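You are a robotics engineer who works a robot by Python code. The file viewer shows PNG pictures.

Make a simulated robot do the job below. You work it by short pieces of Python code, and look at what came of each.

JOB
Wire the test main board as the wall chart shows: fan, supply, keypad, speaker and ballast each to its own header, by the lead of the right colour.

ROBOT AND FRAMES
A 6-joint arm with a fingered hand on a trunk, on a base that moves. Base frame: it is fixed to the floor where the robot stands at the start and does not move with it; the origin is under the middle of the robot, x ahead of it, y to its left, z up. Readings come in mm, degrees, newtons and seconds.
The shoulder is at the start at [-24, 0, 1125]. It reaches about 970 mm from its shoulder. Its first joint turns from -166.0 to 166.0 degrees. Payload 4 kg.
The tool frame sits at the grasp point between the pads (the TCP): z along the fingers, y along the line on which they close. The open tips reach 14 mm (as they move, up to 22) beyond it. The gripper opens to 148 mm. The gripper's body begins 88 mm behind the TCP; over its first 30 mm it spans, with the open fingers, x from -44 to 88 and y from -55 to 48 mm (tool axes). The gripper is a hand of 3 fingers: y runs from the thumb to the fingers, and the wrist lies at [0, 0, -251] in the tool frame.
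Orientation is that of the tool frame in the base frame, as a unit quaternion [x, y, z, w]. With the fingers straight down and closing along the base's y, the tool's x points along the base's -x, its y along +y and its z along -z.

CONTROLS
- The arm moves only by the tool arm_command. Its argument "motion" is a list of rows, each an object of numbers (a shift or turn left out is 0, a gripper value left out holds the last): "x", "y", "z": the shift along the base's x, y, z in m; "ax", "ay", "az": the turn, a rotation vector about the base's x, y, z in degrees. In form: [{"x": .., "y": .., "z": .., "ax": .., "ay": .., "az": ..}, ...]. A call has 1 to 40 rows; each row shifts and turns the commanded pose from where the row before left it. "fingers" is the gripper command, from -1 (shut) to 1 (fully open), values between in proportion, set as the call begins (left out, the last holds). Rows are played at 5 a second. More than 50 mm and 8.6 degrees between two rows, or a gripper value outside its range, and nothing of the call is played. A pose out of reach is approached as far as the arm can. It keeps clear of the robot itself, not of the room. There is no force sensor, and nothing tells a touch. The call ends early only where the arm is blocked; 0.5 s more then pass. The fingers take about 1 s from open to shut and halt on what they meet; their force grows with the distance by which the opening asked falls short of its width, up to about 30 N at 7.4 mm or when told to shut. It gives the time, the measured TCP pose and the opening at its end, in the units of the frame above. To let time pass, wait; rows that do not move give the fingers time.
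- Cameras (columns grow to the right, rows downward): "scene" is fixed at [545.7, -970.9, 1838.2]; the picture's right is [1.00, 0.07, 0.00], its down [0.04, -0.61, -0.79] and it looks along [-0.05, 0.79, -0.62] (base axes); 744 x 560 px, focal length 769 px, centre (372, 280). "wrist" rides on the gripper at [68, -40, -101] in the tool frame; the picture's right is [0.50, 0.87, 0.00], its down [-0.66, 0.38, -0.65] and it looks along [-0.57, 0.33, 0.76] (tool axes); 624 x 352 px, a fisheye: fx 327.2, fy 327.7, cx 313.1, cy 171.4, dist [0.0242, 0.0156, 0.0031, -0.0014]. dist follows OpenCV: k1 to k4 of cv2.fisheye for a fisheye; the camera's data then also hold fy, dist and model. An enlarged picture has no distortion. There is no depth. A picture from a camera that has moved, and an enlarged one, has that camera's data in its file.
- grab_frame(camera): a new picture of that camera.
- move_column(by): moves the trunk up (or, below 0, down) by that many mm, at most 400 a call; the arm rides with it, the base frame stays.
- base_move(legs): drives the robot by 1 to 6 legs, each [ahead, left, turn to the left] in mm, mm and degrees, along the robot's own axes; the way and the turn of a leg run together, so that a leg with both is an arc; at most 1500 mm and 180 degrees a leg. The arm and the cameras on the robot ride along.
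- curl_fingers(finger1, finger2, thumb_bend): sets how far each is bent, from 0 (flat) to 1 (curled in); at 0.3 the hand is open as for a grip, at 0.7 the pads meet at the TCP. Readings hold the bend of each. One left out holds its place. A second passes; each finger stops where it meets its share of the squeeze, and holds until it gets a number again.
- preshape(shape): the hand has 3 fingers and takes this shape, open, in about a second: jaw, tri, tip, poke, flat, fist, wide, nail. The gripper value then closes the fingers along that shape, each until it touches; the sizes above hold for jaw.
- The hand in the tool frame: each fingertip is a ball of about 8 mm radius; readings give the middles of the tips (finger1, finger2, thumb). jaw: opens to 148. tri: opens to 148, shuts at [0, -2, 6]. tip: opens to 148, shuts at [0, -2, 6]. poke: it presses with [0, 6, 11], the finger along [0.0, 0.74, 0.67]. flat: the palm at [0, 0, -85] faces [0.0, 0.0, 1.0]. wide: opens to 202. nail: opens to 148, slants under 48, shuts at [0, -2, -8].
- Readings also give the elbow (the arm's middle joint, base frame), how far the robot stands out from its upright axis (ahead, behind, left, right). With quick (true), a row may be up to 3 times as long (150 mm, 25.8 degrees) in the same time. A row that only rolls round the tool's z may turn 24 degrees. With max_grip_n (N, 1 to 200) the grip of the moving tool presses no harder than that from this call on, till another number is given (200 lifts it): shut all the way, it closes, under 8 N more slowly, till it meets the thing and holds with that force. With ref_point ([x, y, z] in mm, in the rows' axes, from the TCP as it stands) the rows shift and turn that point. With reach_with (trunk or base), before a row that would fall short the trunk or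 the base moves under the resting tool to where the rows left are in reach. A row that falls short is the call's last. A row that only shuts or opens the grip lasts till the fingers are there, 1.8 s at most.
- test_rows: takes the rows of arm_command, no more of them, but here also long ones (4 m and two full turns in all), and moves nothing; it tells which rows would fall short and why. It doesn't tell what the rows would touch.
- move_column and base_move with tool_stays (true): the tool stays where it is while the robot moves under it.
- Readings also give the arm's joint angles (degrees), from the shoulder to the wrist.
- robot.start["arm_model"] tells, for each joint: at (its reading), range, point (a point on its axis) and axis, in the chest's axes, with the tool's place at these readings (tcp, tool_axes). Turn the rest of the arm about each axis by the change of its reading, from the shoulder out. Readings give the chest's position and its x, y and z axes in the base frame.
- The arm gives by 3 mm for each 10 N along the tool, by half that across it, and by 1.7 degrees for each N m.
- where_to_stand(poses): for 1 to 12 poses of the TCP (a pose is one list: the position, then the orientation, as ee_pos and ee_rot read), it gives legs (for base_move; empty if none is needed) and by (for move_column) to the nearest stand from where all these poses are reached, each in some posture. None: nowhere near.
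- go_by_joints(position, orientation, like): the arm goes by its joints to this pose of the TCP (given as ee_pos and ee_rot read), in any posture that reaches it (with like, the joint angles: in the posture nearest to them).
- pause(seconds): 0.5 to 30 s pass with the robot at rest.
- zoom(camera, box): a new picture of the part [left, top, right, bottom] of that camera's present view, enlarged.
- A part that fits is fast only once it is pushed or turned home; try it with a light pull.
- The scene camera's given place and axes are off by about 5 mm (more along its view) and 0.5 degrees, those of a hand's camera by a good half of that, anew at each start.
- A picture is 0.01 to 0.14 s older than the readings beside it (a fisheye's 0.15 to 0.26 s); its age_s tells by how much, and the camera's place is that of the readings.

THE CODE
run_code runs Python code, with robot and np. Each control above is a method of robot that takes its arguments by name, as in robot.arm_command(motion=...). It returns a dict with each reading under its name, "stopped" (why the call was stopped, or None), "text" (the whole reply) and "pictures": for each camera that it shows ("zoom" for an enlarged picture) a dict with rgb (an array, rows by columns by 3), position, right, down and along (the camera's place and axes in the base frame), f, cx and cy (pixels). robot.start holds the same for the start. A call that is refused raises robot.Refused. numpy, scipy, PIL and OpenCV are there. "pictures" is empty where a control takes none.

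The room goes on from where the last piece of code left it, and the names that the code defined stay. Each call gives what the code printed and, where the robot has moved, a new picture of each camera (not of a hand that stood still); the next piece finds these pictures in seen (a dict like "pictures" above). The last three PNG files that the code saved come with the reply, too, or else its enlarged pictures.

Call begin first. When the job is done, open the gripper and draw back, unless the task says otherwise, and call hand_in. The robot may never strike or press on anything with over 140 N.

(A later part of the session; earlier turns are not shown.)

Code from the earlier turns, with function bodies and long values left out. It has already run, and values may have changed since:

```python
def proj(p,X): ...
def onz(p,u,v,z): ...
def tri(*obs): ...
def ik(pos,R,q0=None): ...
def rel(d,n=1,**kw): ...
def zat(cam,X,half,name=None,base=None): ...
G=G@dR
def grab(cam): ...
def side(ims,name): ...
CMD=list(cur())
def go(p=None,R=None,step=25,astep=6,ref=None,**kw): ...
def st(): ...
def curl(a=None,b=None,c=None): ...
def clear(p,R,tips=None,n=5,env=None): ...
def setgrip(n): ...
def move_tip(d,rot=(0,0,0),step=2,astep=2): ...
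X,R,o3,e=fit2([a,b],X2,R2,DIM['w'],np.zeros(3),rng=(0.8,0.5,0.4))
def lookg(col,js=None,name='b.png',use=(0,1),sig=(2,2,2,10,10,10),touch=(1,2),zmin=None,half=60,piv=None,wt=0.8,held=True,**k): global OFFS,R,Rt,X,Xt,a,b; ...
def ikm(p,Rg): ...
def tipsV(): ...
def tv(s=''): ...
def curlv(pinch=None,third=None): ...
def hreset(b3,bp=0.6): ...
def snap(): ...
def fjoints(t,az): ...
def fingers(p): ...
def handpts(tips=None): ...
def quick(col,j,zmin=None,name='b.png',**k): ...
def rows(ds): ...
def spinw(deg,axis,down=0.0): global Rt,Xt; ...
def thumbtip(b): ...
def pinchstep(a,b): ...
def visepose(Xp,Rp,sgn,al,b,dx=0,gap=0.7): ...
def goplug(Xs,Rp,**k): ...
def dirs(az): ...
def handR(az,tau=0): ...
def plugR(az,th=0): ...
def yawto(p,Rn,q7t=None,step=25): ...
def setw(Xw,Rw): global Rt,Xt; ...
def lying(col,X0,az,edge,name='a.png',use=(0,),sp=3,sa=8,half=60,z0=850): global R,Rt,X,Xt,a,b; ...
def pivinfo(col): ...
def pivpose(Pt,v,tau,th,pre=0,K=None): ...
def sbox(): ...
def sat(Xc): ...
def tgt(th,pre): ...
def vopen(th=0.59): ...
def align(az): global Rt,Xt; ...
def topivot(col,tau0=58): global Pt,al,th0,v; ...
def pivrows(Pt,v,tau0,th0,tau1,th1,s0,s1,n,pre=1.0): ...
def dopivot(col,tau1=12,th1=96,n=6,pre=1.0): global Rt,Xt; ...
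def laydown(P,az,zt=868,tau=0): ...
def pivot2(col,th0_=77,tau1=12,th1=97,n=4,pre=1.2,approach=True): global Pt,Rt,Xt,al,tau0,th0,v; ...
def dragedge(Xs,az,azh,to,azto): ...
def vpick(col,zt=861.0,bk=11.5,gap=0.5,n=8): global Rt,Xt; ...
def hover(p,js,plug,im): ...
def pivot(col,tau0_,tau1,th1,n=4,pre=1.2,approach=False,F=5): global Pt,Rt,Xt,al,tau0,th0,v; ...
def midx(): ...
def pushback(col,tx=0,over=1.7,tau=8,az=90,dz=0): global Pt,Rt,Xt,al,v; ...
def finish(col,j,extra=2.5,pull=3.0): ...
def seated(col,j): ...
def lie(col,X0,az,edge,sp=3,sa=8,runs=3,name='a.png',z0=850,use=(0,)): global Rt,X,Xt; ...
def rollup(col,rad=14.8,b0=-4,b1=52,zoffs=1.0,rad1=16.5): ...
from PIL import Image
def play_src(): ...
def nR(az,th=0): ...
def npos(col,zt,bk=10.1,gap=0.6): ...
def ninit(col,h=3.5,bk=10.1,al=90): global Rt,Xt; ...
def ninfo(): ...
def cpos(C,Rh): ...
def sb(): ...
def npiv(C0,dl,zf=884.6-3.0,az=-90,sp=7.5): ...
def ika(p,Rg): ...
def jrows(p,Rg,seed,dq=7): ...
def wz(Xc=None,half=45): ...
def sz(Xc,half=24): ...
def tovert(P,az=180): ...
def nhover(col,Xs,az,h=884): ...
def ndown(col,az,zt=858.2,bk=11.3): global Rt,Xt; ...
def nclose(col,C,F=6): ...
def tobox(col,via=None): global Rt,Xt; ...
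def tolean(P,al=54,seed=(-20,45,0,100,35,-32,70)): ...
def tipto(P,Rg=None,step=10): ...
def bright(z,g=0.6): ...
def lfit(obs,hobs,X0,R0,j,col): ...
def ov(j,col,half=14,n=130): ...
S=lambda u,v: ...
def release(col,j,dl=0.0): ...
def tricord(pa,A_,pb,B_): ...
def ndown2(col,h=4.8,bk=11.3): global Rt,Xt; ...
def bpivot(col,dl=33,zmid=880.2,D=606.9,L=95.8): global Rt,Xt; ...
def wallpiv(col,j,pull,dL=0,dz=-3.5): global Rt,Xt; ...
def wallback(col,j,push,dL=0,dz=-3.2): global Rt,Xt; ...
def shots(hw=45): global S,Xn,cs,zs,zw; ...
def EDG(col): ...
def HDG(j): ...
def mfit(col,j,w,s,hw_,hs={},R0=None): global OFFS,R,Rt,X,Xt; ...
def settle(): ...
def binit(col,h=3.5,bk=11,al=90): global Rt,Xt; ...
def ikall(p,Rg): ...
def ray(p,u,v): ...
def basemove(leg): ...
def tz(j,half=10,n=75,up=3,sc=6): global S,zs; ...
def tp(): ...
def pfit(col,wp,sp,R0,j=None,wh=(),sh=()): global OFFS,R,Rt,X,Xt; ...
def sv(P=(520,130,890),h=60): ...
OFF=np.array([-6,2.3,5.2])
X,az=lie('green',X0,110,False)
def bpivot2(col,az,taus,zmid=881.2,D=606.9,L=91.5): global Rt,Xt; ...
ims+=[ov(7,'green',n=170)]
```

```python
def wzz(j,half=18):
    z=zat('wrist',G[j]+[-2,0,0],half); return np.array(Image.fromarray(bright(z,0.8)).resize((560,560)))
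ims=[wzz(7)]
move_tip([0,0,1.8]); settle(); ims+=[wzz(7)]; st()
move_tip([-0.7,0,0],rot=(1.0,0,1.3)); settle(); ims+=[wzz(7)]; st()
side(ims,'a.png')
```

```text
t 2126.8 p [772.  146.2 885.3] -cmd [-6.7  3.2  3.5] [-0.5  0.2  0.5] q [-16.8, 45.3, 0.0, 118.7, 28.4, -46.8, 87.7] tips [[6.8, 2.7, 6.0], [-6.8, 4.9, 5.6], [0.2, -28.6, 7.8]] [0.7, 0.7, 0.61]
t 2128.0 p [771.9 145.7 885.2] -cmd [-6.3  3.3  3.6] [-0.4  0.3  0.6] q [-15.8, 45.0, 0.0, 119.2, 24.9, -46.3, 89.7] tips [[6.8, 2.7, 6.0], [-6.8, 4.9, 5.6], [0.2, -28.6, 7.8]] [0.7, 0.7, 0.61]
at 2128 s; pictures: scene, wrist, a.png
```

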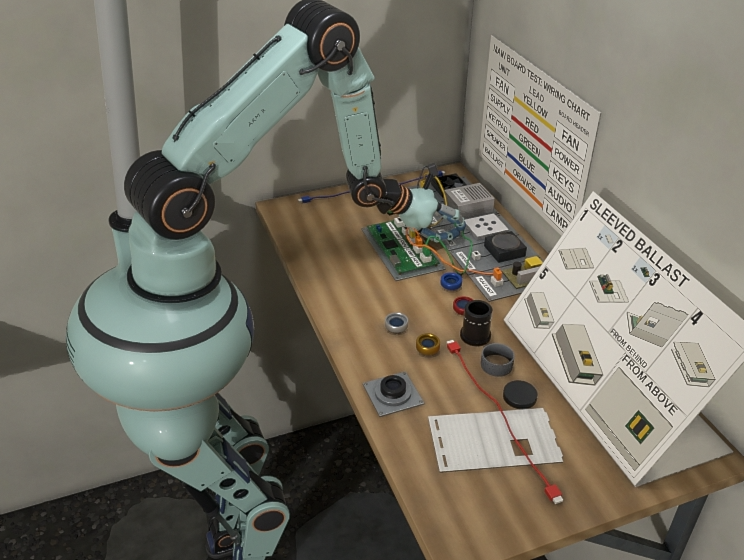

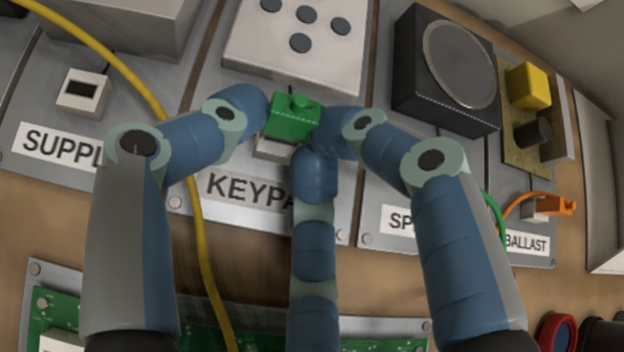

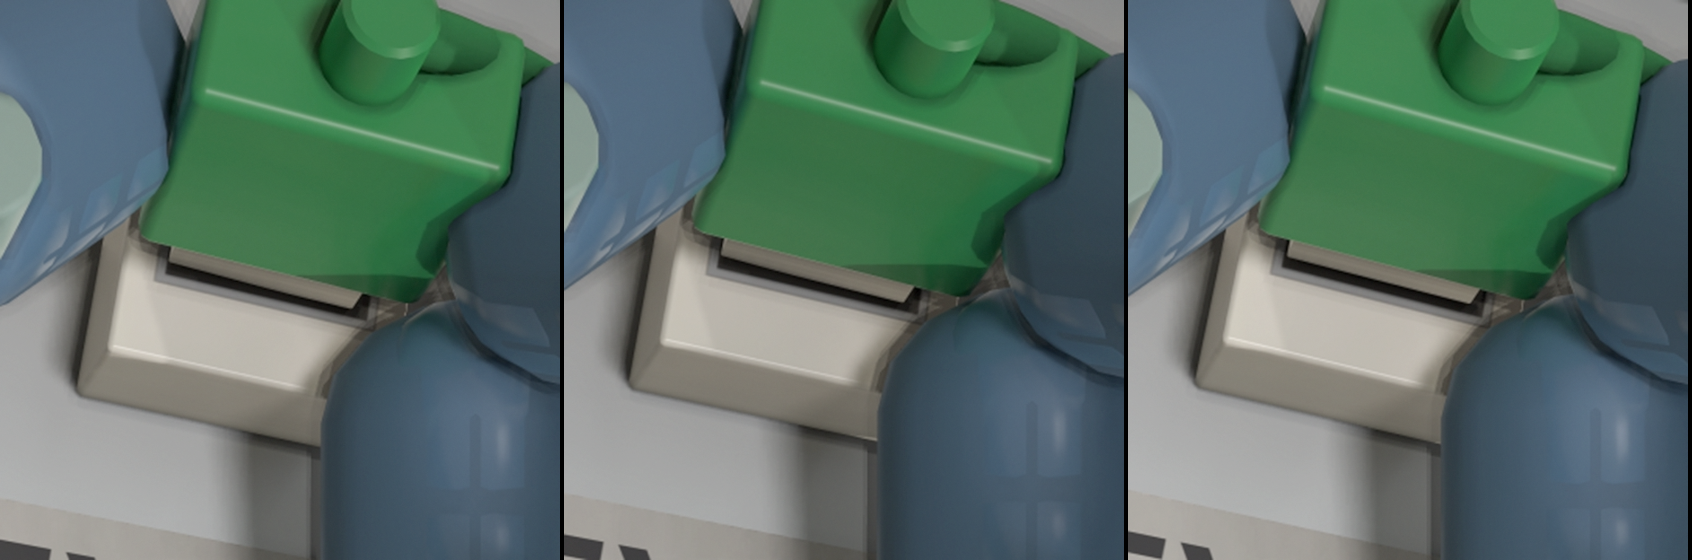

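```python
move_tip([0,0,1.6]); settle(); ims=[wzz(7)]; st()
move_tip([-0.5,0,-0.8]); settle(); ims+=[wzz(7)]; st()
side(ims,'a.png')
```

```text
t 2129.4 p [773.3 145.2 887.2] -cmd [-4.9  2.7  4. ] [-0.4  0.3  0.6] q [-15.8, 44.9, 0.0, 119.2, 24.9, -46.2, 89.6] tips [[6.8, 2.7, 6.0], [-6.8, 4.9, 5.6], [0.2, -28.6, 7.8]] [0.7, 0.7, 0.61]
t 2132.1 p [770.6 145.3 885. ] -cmd [-7.1  2.9  2.6] [-0.4  0.3  0.6] q [-15.9, 44.9, 0.0, 119.3, 24.9, -46.3, 89.7] tips [[6.8, 2.7, 6.0], [-6.8, 4.9, 5.6], [0.2, -28.6, 7.8]] [0.7, 0.7, 0.61]
at 2132 s; pictures: scene, wrist, a.png
```

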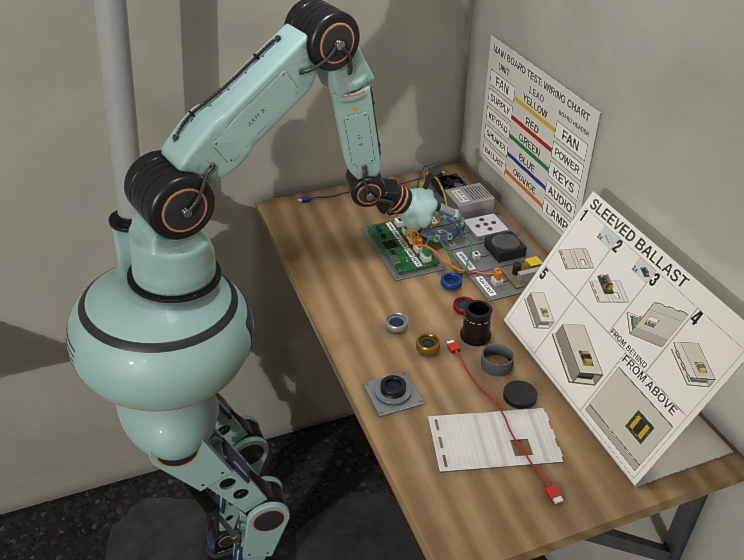

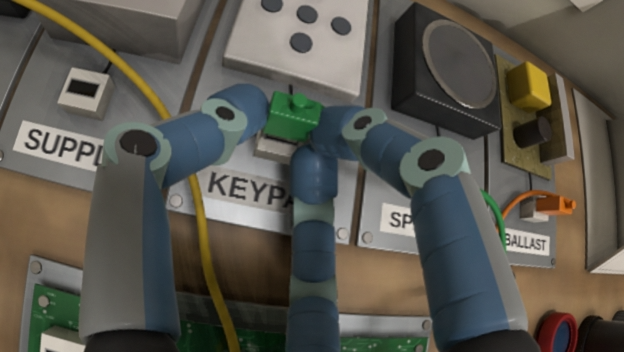

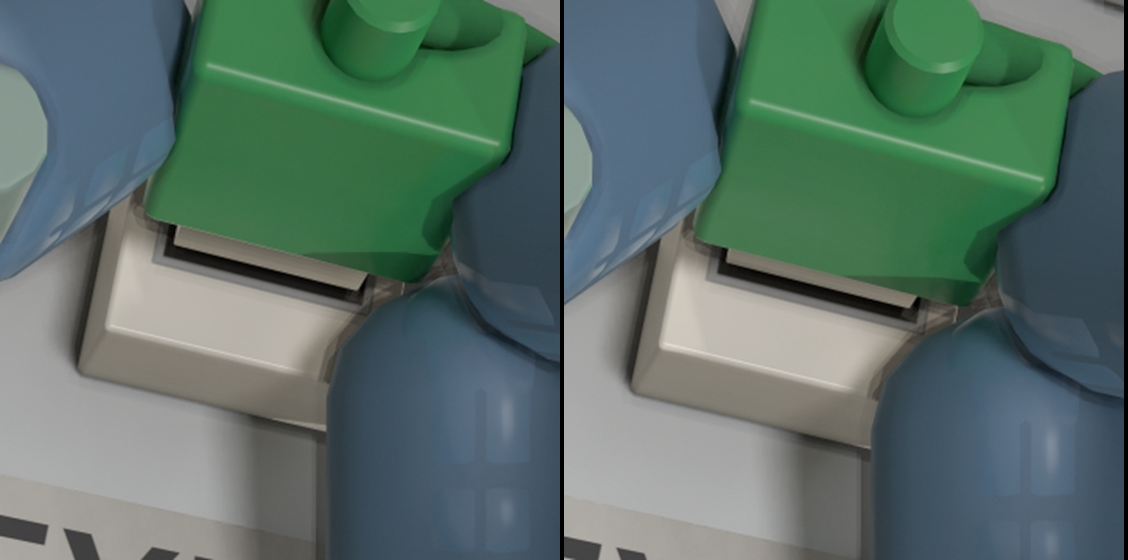

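```python
def szz(j):
    z=zat('scene',G[j]+[0,0,6],12); u,v=proj(z,G[j]+[-4,5,5])[0].astype(int); c=bright(z,0.8)[v-90:v+90,u-90:u+90]; return np.array(Image.fromarray(c).resize((560,560),Image.BICUBIC))
i1=[wzz(7)]; i2=[szz(7)]
move_tip([0,0,1.6]); settle(); i1+=[wzz(7)]; i2+=[szz(7)]; st()
move_tip([0,0,1.6]); settle(); i1+=[wzz(7)]; i2+=[szz(7)]; st()
side(i1,'a.png'); side(i2,'b.png')
```

```text
t 2133.4 p [771.4 145.5 888.1] -cmd [-6.4  3.1  4.1] [-0.4  0.3  0.6] q [-15.9, 44.7, 0.0, 119.4, 25.0, -46.2, 89.6] tips [[6.8, 2.7, 6.0], [-6.8, 4.9, 5.6], [0.2, -28.6, 7.8]] [0.7, 0.7, 0.61]
t 2137.6 p [771.4 145.5 890.1] -cmd [-6.4  3.1  4.5] [-0.4  0.3  0.6] q [-15.9, 44.4, 0.0, 119.5, 25.1, -46.0, 89.5] tips [[6.8, 2.7, 6.0], [-6.8, 4.9, 5.6], [0.2, -28.6, 7.8]] [0.7, 0.7, 0.61]
at 2140 s; pictures: scene, wrist, a.png, b.png
```

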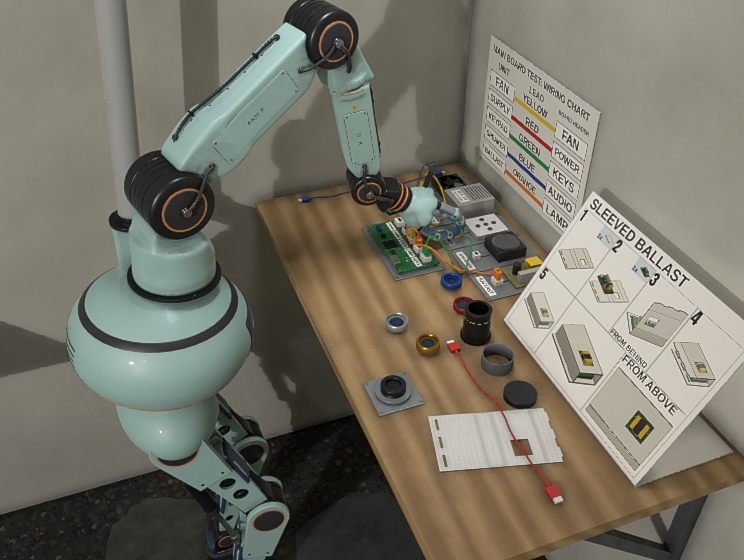

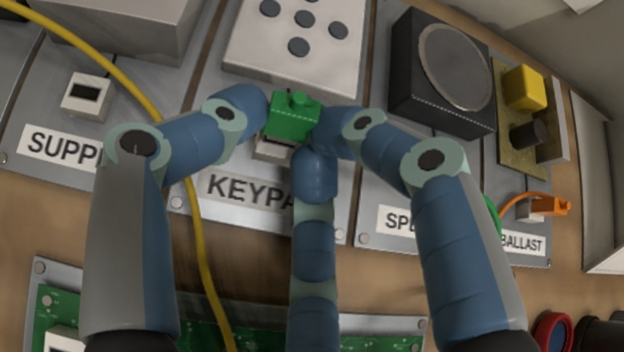

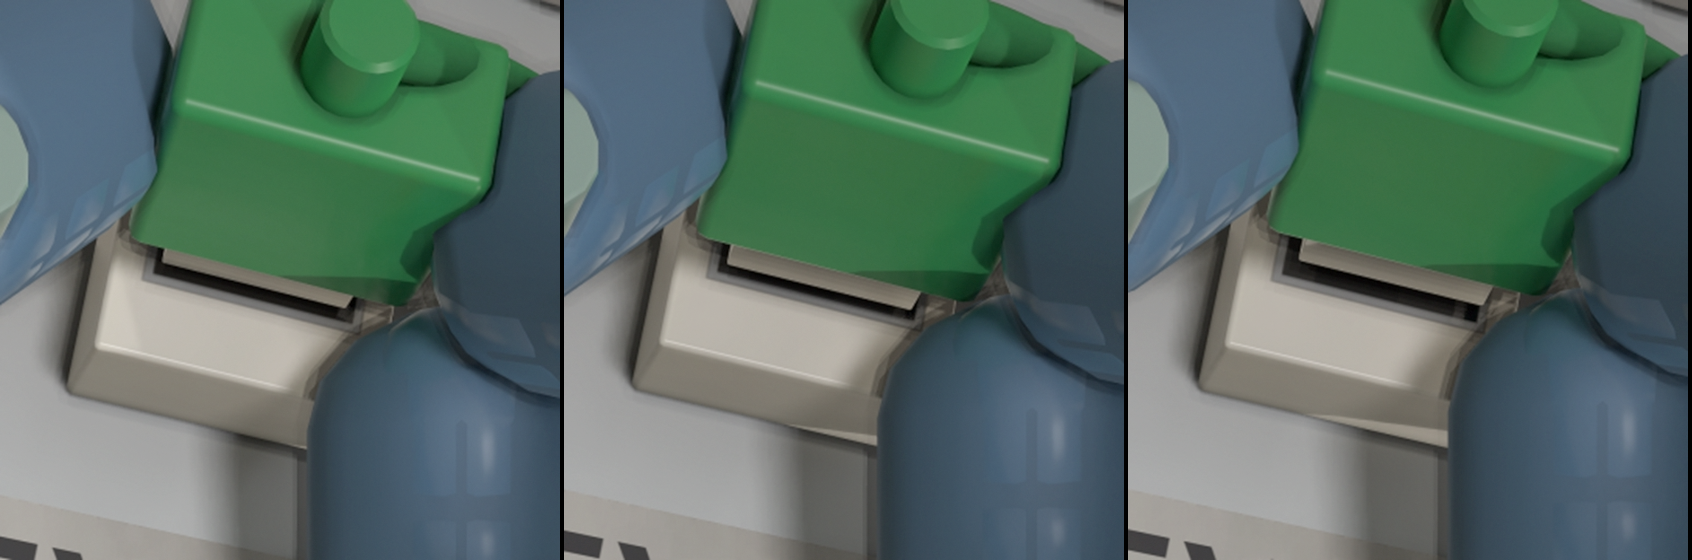

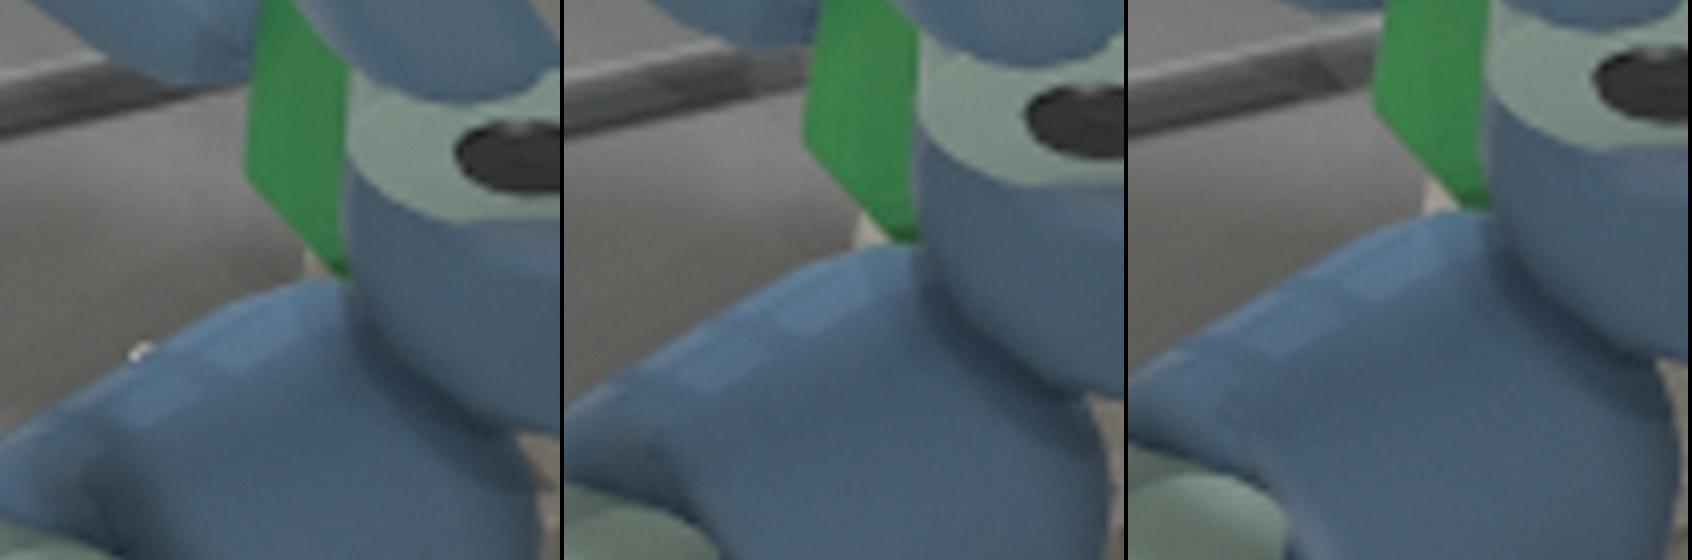

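```python
w=grab('wrist'); d=G[7]-w['position']; print(d/abs(d[2]))
i1=[];i2=[]
for dz in (-2.5,-1.5,-1.3):
    move_tip([0,0,dz]); settle(); i1+=[wzz(7)]; i2+=[szz(7)]; st()
side(i1,'a.png'); side(i2,'b.png')
```

```text
[ 0.4 -0.2 -1. ]
t 2146.3 p [771.5 145.  888.6] -cmd [-6.3  2.6  5.5] [-0.4  0.3  0.6] q [-15.9, 44.7, 0.0, 119.3, 25.1, -46.1, 89.5] tips [[6.8, 2.7, 6.0], [-6.8, 4.9, 5.6], [0.2, -28.6, 7.8]] [0.7, 0.7, 0.61]
t 2150.1 p [771.3 145.9 885.3] -cmd [-6.4  3.4  3.7] [-0.6  0.1  0.7] q [-16.0, 45.1, 0.0, 119.3, 25.1, -46.8, 89.6] tips [[6.8, 2.7, 6.0], [-6.8, 4.9, 5.6], [0.2, -28.6, 7.8]] [0.7, 0.7, 0.61]
t 2151.0 p [771.2 145.8 884.7] -cmd [-6.6  3.4  4.4] [-0.6  0.2  0.6] q [-15.9, 45.2, 0.0, 119.3, 25.0, -46.9, 89.6] tips [[6.8, 2.7, 6.0], [-6.8, 4.9, 5.6], [0.2, -28.6, 7.8]] [0.7, 0.7, 0.61]
at 2151 s; pictures: scene, wrist, a.png, b.png
```

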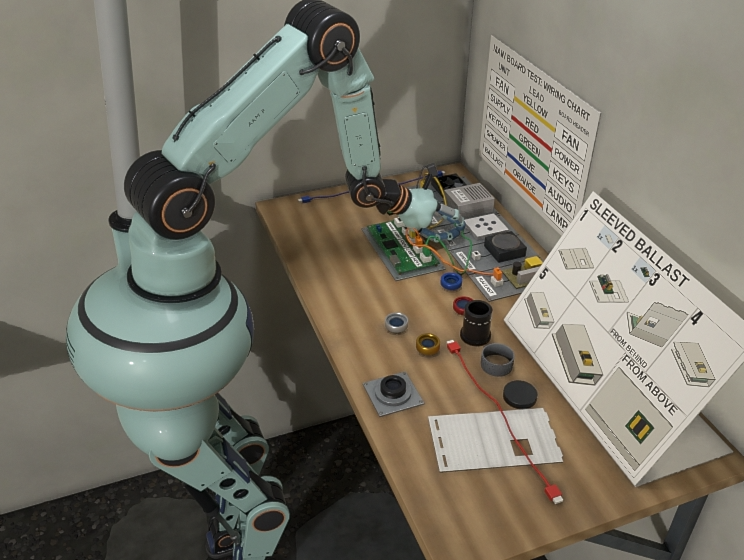

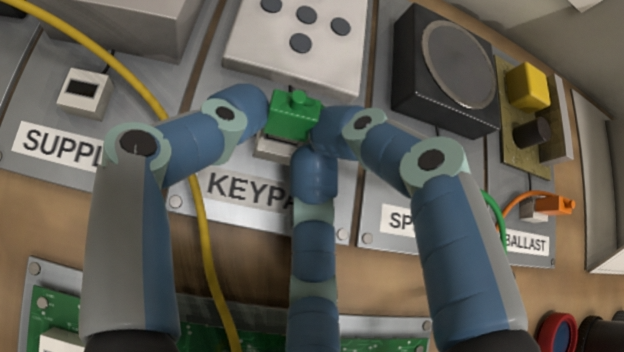

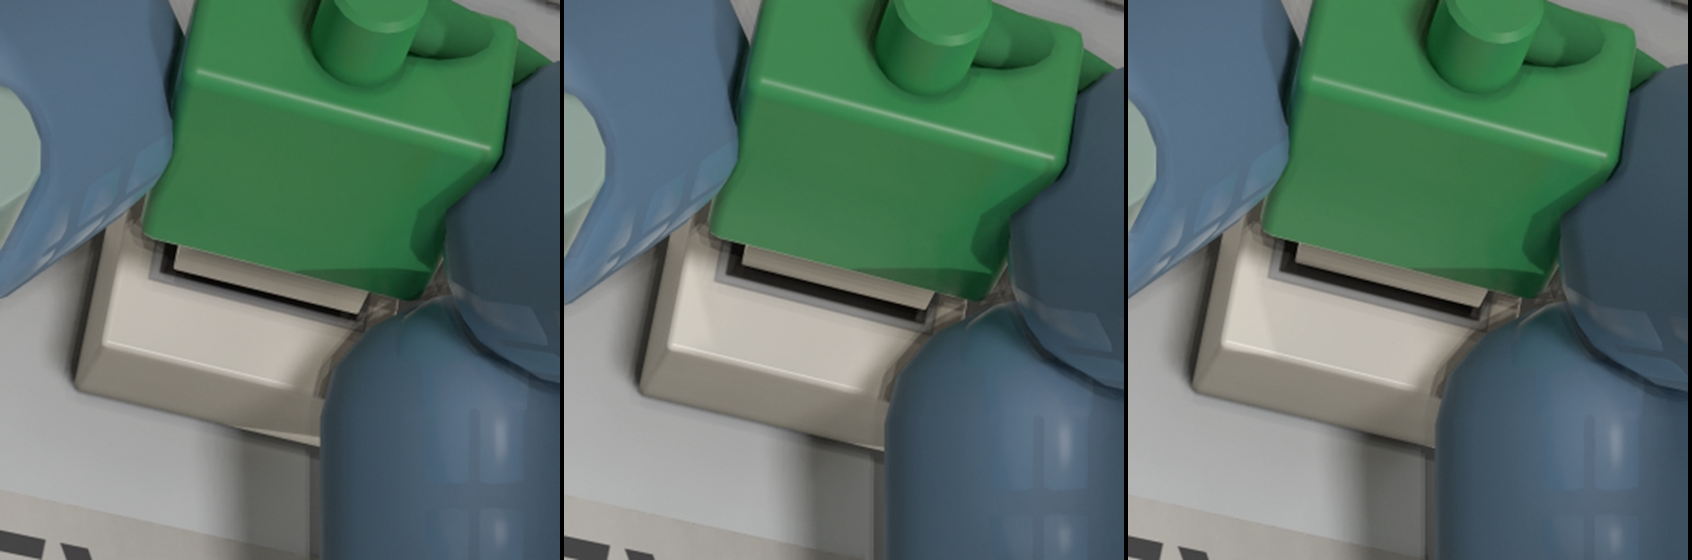

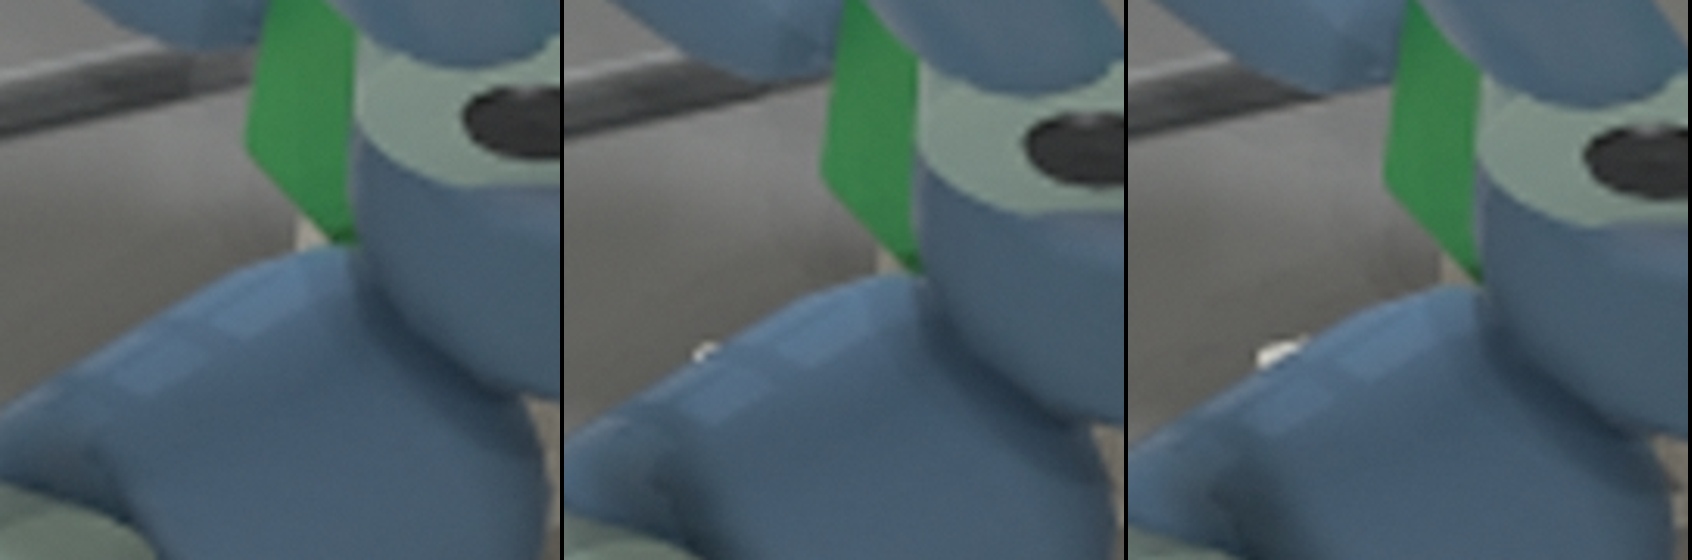

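```python
z=zat('scene',G[7]+[0,0,6],12); u,v=proj(z,G[7]+[-4,5,5])[0].astype(int); k=560/180
P=lambda X_:(proj(z,X_)[0]-[u-90,v-90])*k
h=P(G[7]+[-9,10,0]); print('housing corner',h,'seen (129,350)')
b=P(G[7]+[-5,9.6,8]); print('plug corner at 8',b,'rel',b-h,'seen rel',np.array([257,182])-[129,350])
for i in range(3): print('dXYZ'[i+1],P(G[7]+[-5,9.6,8]+np.eye(3)[i])-b)
shots(30)
```

```text
housing corner [126.3 337.9] seen (129,350)
plug corner at 8 [222.3 177.8] rel [  96.  -160.1] seen rel [ 128 -168]
X [20.  -4.3]
Y [ -9.7 -11.5]
Z [  1.5 -18.5]
at 2151 s; pictures: a.png, b.png
```

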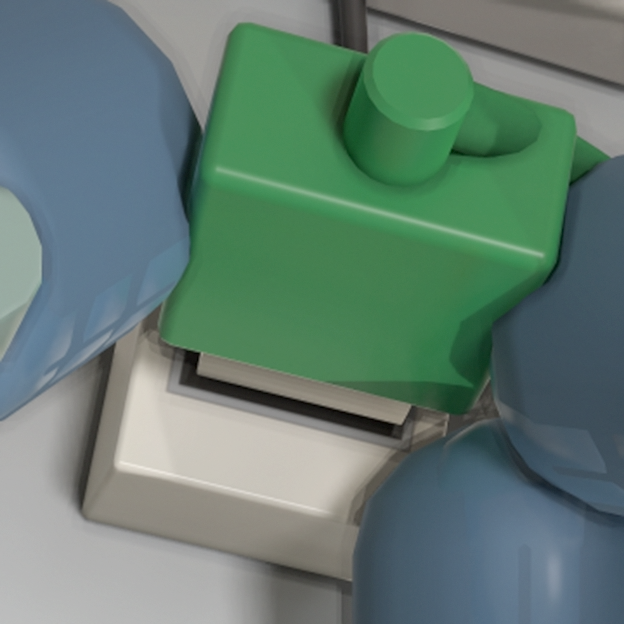

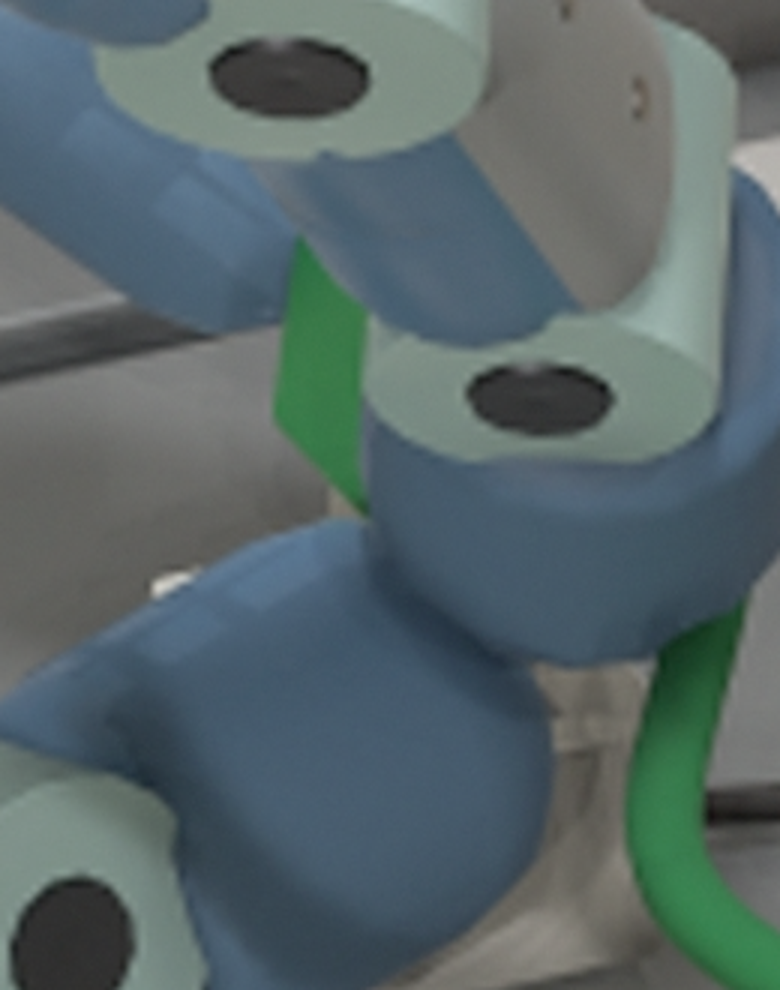

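```python
i1=[wzz(7)];i2=[szz(7)]
setgrip(14); r=curl(0.725,None,0.75); settle(); st(); i1+=[wzz(7)]; i2+=[szz(7)]
side(i1+i2,'a.png')
lookg('green',js=[7],sig=(1.5,1.5,1.5,6,5,5),runs=3,name='c.png'); ninfo()
```

```text
t 2153.3 p [772.8 144.3 885.3] -cmd [-5.   1.9  5. ] [-0.6  0.2  0.6] q [-15.9, 45.2, 0.0, 119.3, 25.0, -46.9, 89.6] tips [[5.7, 5.7, 5.4], [-8.2, 6.2, 7.2], [0.3, -4.5, 3.2]] [0.7, 0.68, 0.7]
camfix [0. 0. 0.] 0
gfit [(62.9, 0.0, 0.0), (60.9, 0.4, 1.4), (42.0, 2.5, 6.9)] (83.5, 80.4, array([14.1, 25.2]))
plug [790.6 144.9 876.4] nose [-0.13, -0.008, -0.991] wid [0.549, 0.832, -0.079] offs [-0.3  0.2 -0. ]
alpha -14.9 nx -61.9 tips in plug [[-13.0, -6.4, -8.5], [-14.1, -11.1, 4.7], [-5.3, -14.9, -5.9]]
tip-slot [  6.8 -10.2   0.6] shoulder [  7.8 -10.2   8.6] rot err [ -2.6   7.1 -33.6]
tips in plug (nominal) [[-11.7, -5.4, -10.0], [-13.2, -12.4, 3.4], [-3.9, -12.5, -4.2]] alpha 62.7 x in tool [ 0.1 -0.9  0.4]
at 2153 s; pictures: scene, wrist, c.png
```

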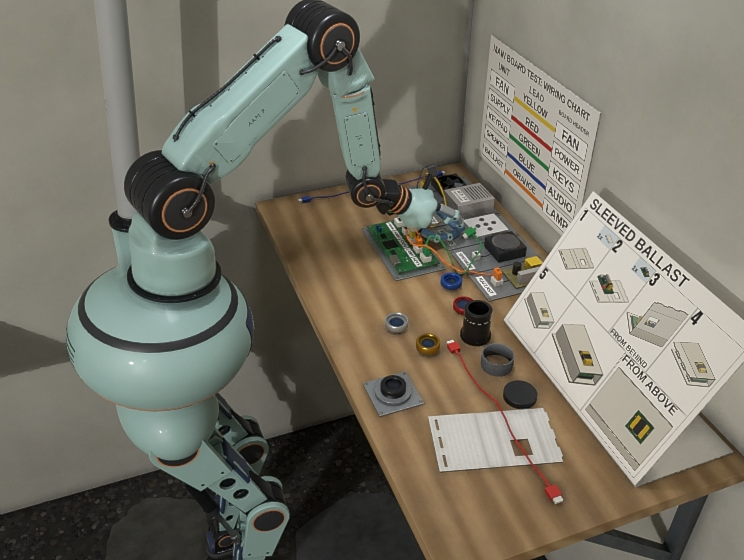

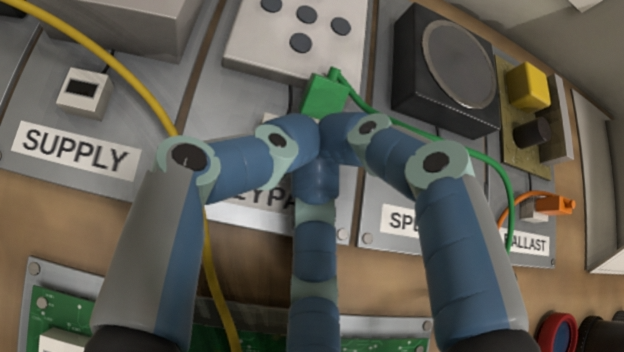

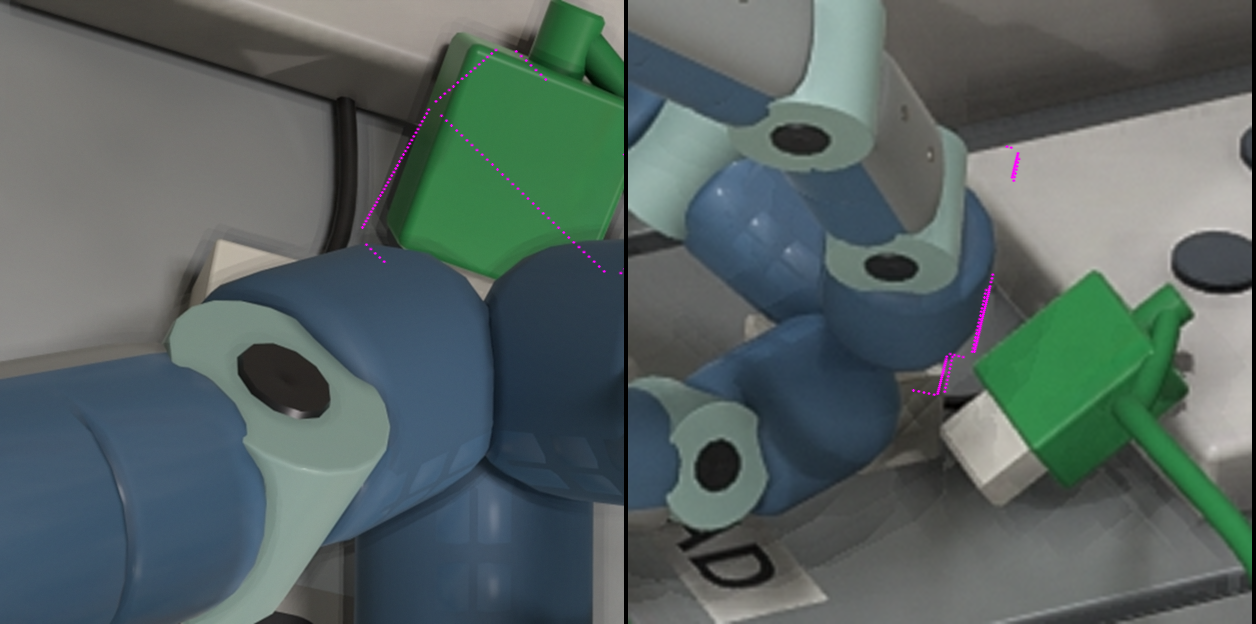

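```python
setgrip(6); rel([-3,0,12],3); curl(0.68,0.68,0.6); rel([-8,0,25],3); go(CMD[0]+[0,-10,45],handR(180,45),step=12,astep=4); settle()
z=zat('scene',[760,100,880],100); Image.fromarray(z['rgb']).save('a.png')
z1=zat('scene',[805,125,865],25); z2=zat('wrist',[805,125,865],45); side([z1['rgb'],z2['rgb'][:560]],'b.png'); st()
```

```text
t 2158.5 p [760.5 136.  966.5] -cmd [-6.2  3.6  4.2] [-0.5 -0.1  0.5] q [-12.0, 28.7, 0.0, 121.0, 24.7, -21.7, 73.5] tips [[9.7, 5.8, 5.8], [-10.5, 5.6, 5.9], [0.1, -27.1, 5.9]] [0.68, 0.68, 0.6]
at 2159 s; pictures: scene, wrist, a.png, b.png
```

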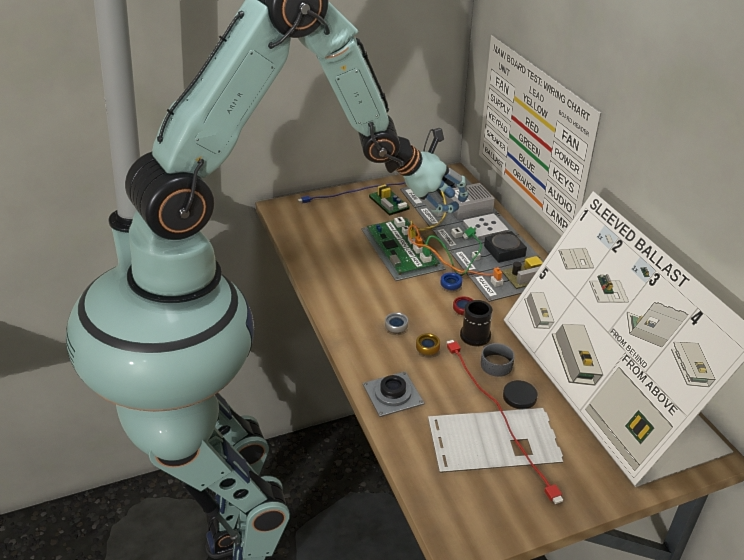

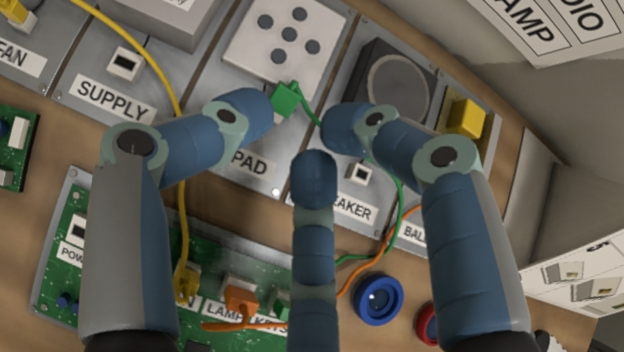

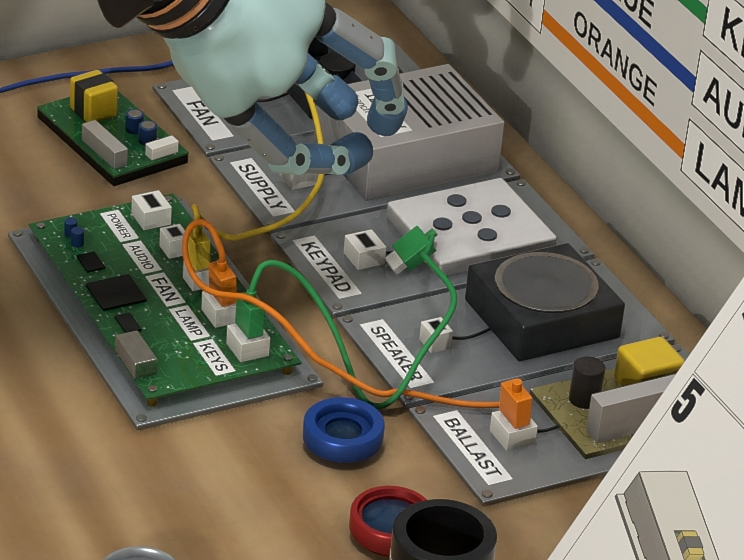

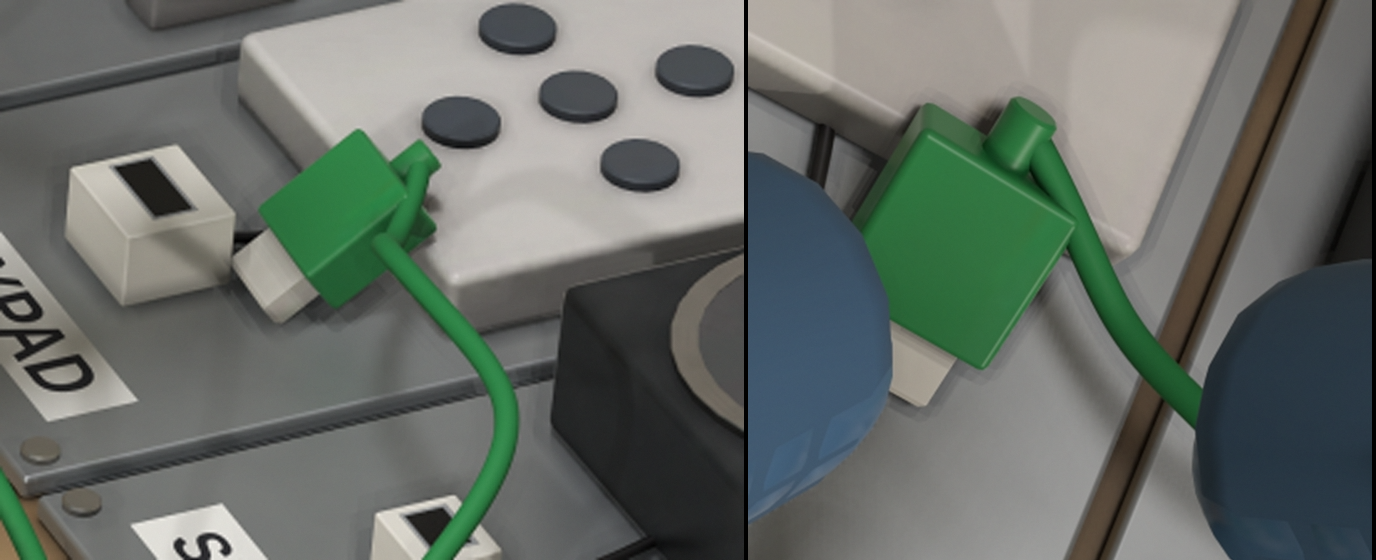

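```python
for nm,a_,b_ in [('tailL',(359,130),(925-748,133)),('tailR',(406,192),(1075-748,226)),('shR',(306,272),(984-748,366)),('tail_end',(428,155),(1033-748,115))]:
    print(nm,tri((z1,*a_),(z2,*b_)))
```

```text
tailL (array([812.9, 147.9, 875.5]), array([0.4, 0.4]))
tailR (array([811.7, 130.2, 875.7]), array([0.5, 0.5]))
shR (array([796.8, 131.1, 864.3]), array([0.1, 0.1]))
tail_end (array([819.9, 138.6, 875.2]), array([0.3, 0.3]))
at 2159 s; pictures: none, as the robot has not moved
```

```python
R0=nR(176.3,37.4); C0=np.array([807.8,139.3,866]); setw(C0+10.1*R0[:,2],R0)
lookg('green',sig=(1,1,1,3,3,3),runs=2,held=False,name='c.png'); Xg,Rgp=X.copy(),R.copy(); print('centre',X-10.1*R[:,2])
tricord(z2,[(1040-748,150),(1072-748,220),(1110-748,310),(1150-748,365),(1195-748,405)],z1,[(425,165),(400,225),(380,242),(440,305),(490,360),(508,410),(490,480),(430,555)])
for nm,a_,b_ in [('kp corner',(458,272),(1128-748,250))]: print(nm,tri((z1,*a_),(z2,*b_)))
print(onz(z1,245,38,864),onz(z1,462,118,866))
```

```text
gfit [(429.8, 0.0, 0.0), (429.3, 0.0, 0.2)] (836.9, 811.6, array([ 72.1, 116.3]))
plug [799.2 140.  859.8] nose [-0.802, 0.046, -0.595] wid [0.041, 0.999, 0.022] offs [ 0.6 -0.1  0.3]
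alpha 158.8 nx -80.8 tips in plug [[-8.4, -104.3, -43.6], [-9.3, -101.2, -23.7], [23.9, -102.9, -32.3]]
centre [807.3 139.5 865.8]
(292, 150) [818. 136. 873.] [0. 0.]
(324, 220) [819. 126. 854.] [0. 0.]
(362, 310) [806. 123. 874.] [0. 0.]
(402, 365) [801. 118. 877.] [0.1 0.1]
(447, 405) [798. 113. 881.] [0.1 0.1]
kp corner (array([816.3, 121.3, 865.5]), array([1., 1.]))
[817.1 192.1 864. ] [836.8 157.8 866. ]
at 2159 s; pictures: c.png
```

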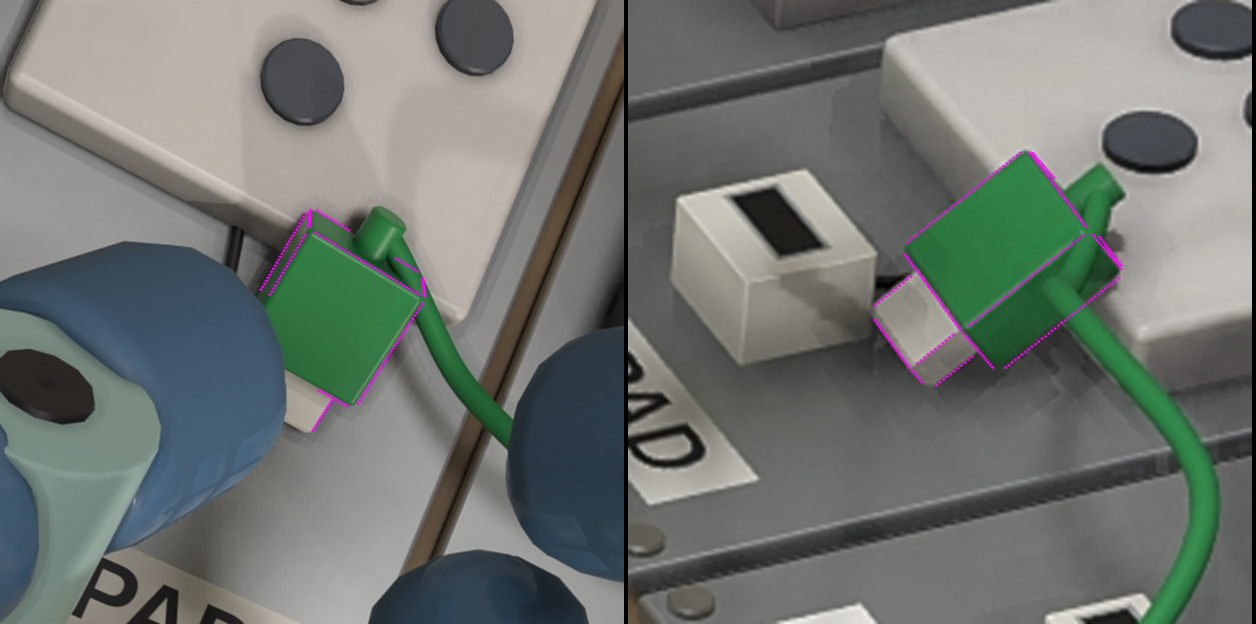

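```python
curl(0.66,0.66,0.50); r=curl(0.70,0.70,0.50); print(r['fingertips'])
az=np.degrees(np.arctan2(Rgp[1,2],Rgp[0,2])); th=np.degrees(np.arcsin(-Rgp[2,2])); Rg=handR(az,th); Rp=nR(az,th)
m=np.array([0,4.3-8.5-9.6-1.5,6]); C=Xg-11.6*Rp[:,2]-4.2*Rp[:,1]; print(az,th,C)
for d in ([-28,-1,25],[-28,-1,2],[-14,-1,1],[0,0,0]):
    print(d,clear(C+d-Rg@m,Rg,n=4),ik(C+d-Rg@m,Rg))
```

```text
[[8.0, 4.9, 5.9], [-8.1, 3.6, 5.7], [0.2, -44.6, 5.8]]
176.6861878535649 36.50823495305003 [806.  139.6 870. ]
[-28, -1, 25] [('f3.0', 'skeypad', 19.0), ('f2.0', 'skeypad', 25.3), ('f2.1', 'plates', 27.5), ('f2.0', 'plates', 28.4)] (array([-10.4,  37.4,   0. , 112.4,  38.1, -14.2,  62.9]), np.True_)
[-28, -1, 2] [('f3.0', 'skeypad', -3.4), ('f2.1', 'plates', 4.5), ('f2.0', 'plates', 5.4), ('f2.1', 'table', 7.5)] (array([-10.4,  40.5,   0. , 111.8,  32.8, -16.2,  68.4]), np.True_)
[-14, -1, 1] [('f3.0', 'skeypad', -3.9), ('f2.1', 'plates', 3.5), ('f2.0', 'plates', 4.4), ('f2.1', 'table', 6.5)] (array([-10.1,  41.7,   0. , 108.9,  35.6, -14.7,  65.2]), np.True_)
[0, 0, 0] [('f3.0', 'keypad', 2.2), ('f2.1', 'plates', 2.5), ('f1.0', 'keypad', 3.0), ('f2.0', 'plates', 3.4)] (array([ -9.9,  42.9,   0. , 105.9,  39.5, -13.2,  61. ]), np.True_)
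at 2161 s; pictures: scene, wrist
```

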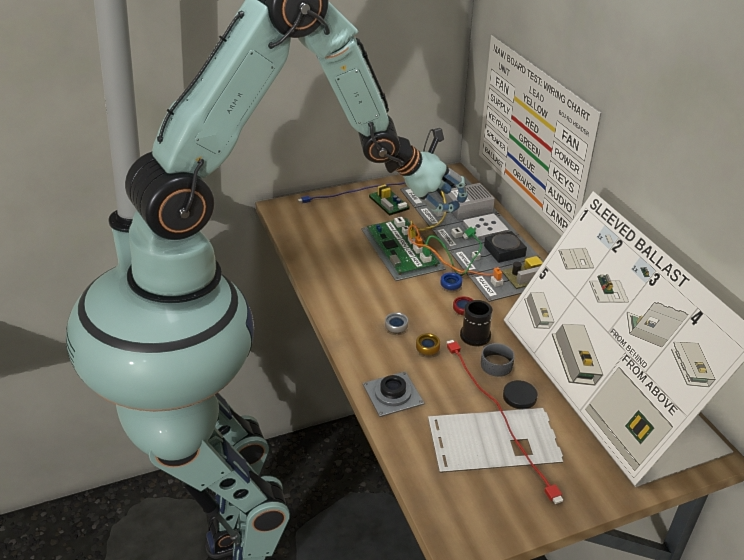

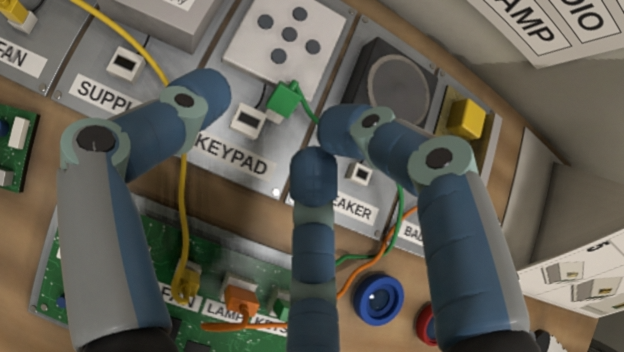

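```python
curl(None,None,0.455)
go(C+[-30,-1.5,45]-OFF,Rg,ref=m,step=12,astep=4); go(C+[-30,-1.5,4]-OFF,Rg,ref=m,step=8); settle(); st()
setw(Xg,Rgp); lookg('green',sig=(1.2,1.2,1.2,3,3,3),runs=2,held=False,name='b.png')
z=zat('scene',[790,120,875],50); Image.fromarray(z['rgb']).save('a.png')
```

```text
t 2165.3 p [773.  122.8 879.6] -cmd [-4.5  2.1  5.9] [-0.3  0.   0.6] q [-10.2, 40.3, 0.0, 112.1, 31.8, -16.1, 68.6] tips [[8.9, 3.9, 6.5], [-8.1, 4.0, 5.4], [-0.1, -54.9, 5.9]] [0.69, 0.69, 0.45]
gfit [(279.9, 0.0, 0.0), (279.0, 0.1, 0.1)] (531.3, 495.0, array([110.6,  25.3]))
plug [799.8 140.3 859.1] nose [-0.781, 0.039, -0.624] wid [0.052, 0.999, -0.002] offs [-0.1  0.2  0.2]
alpha 8.2 nx -87.9 tips in plug [[-22.7, -24.9, -1.1], [-22.9, -26.6, 15.9], [36.1, -25.9, 8.2]]
at 2165 s; pictures: scene, wrist, b.png, a.png
```

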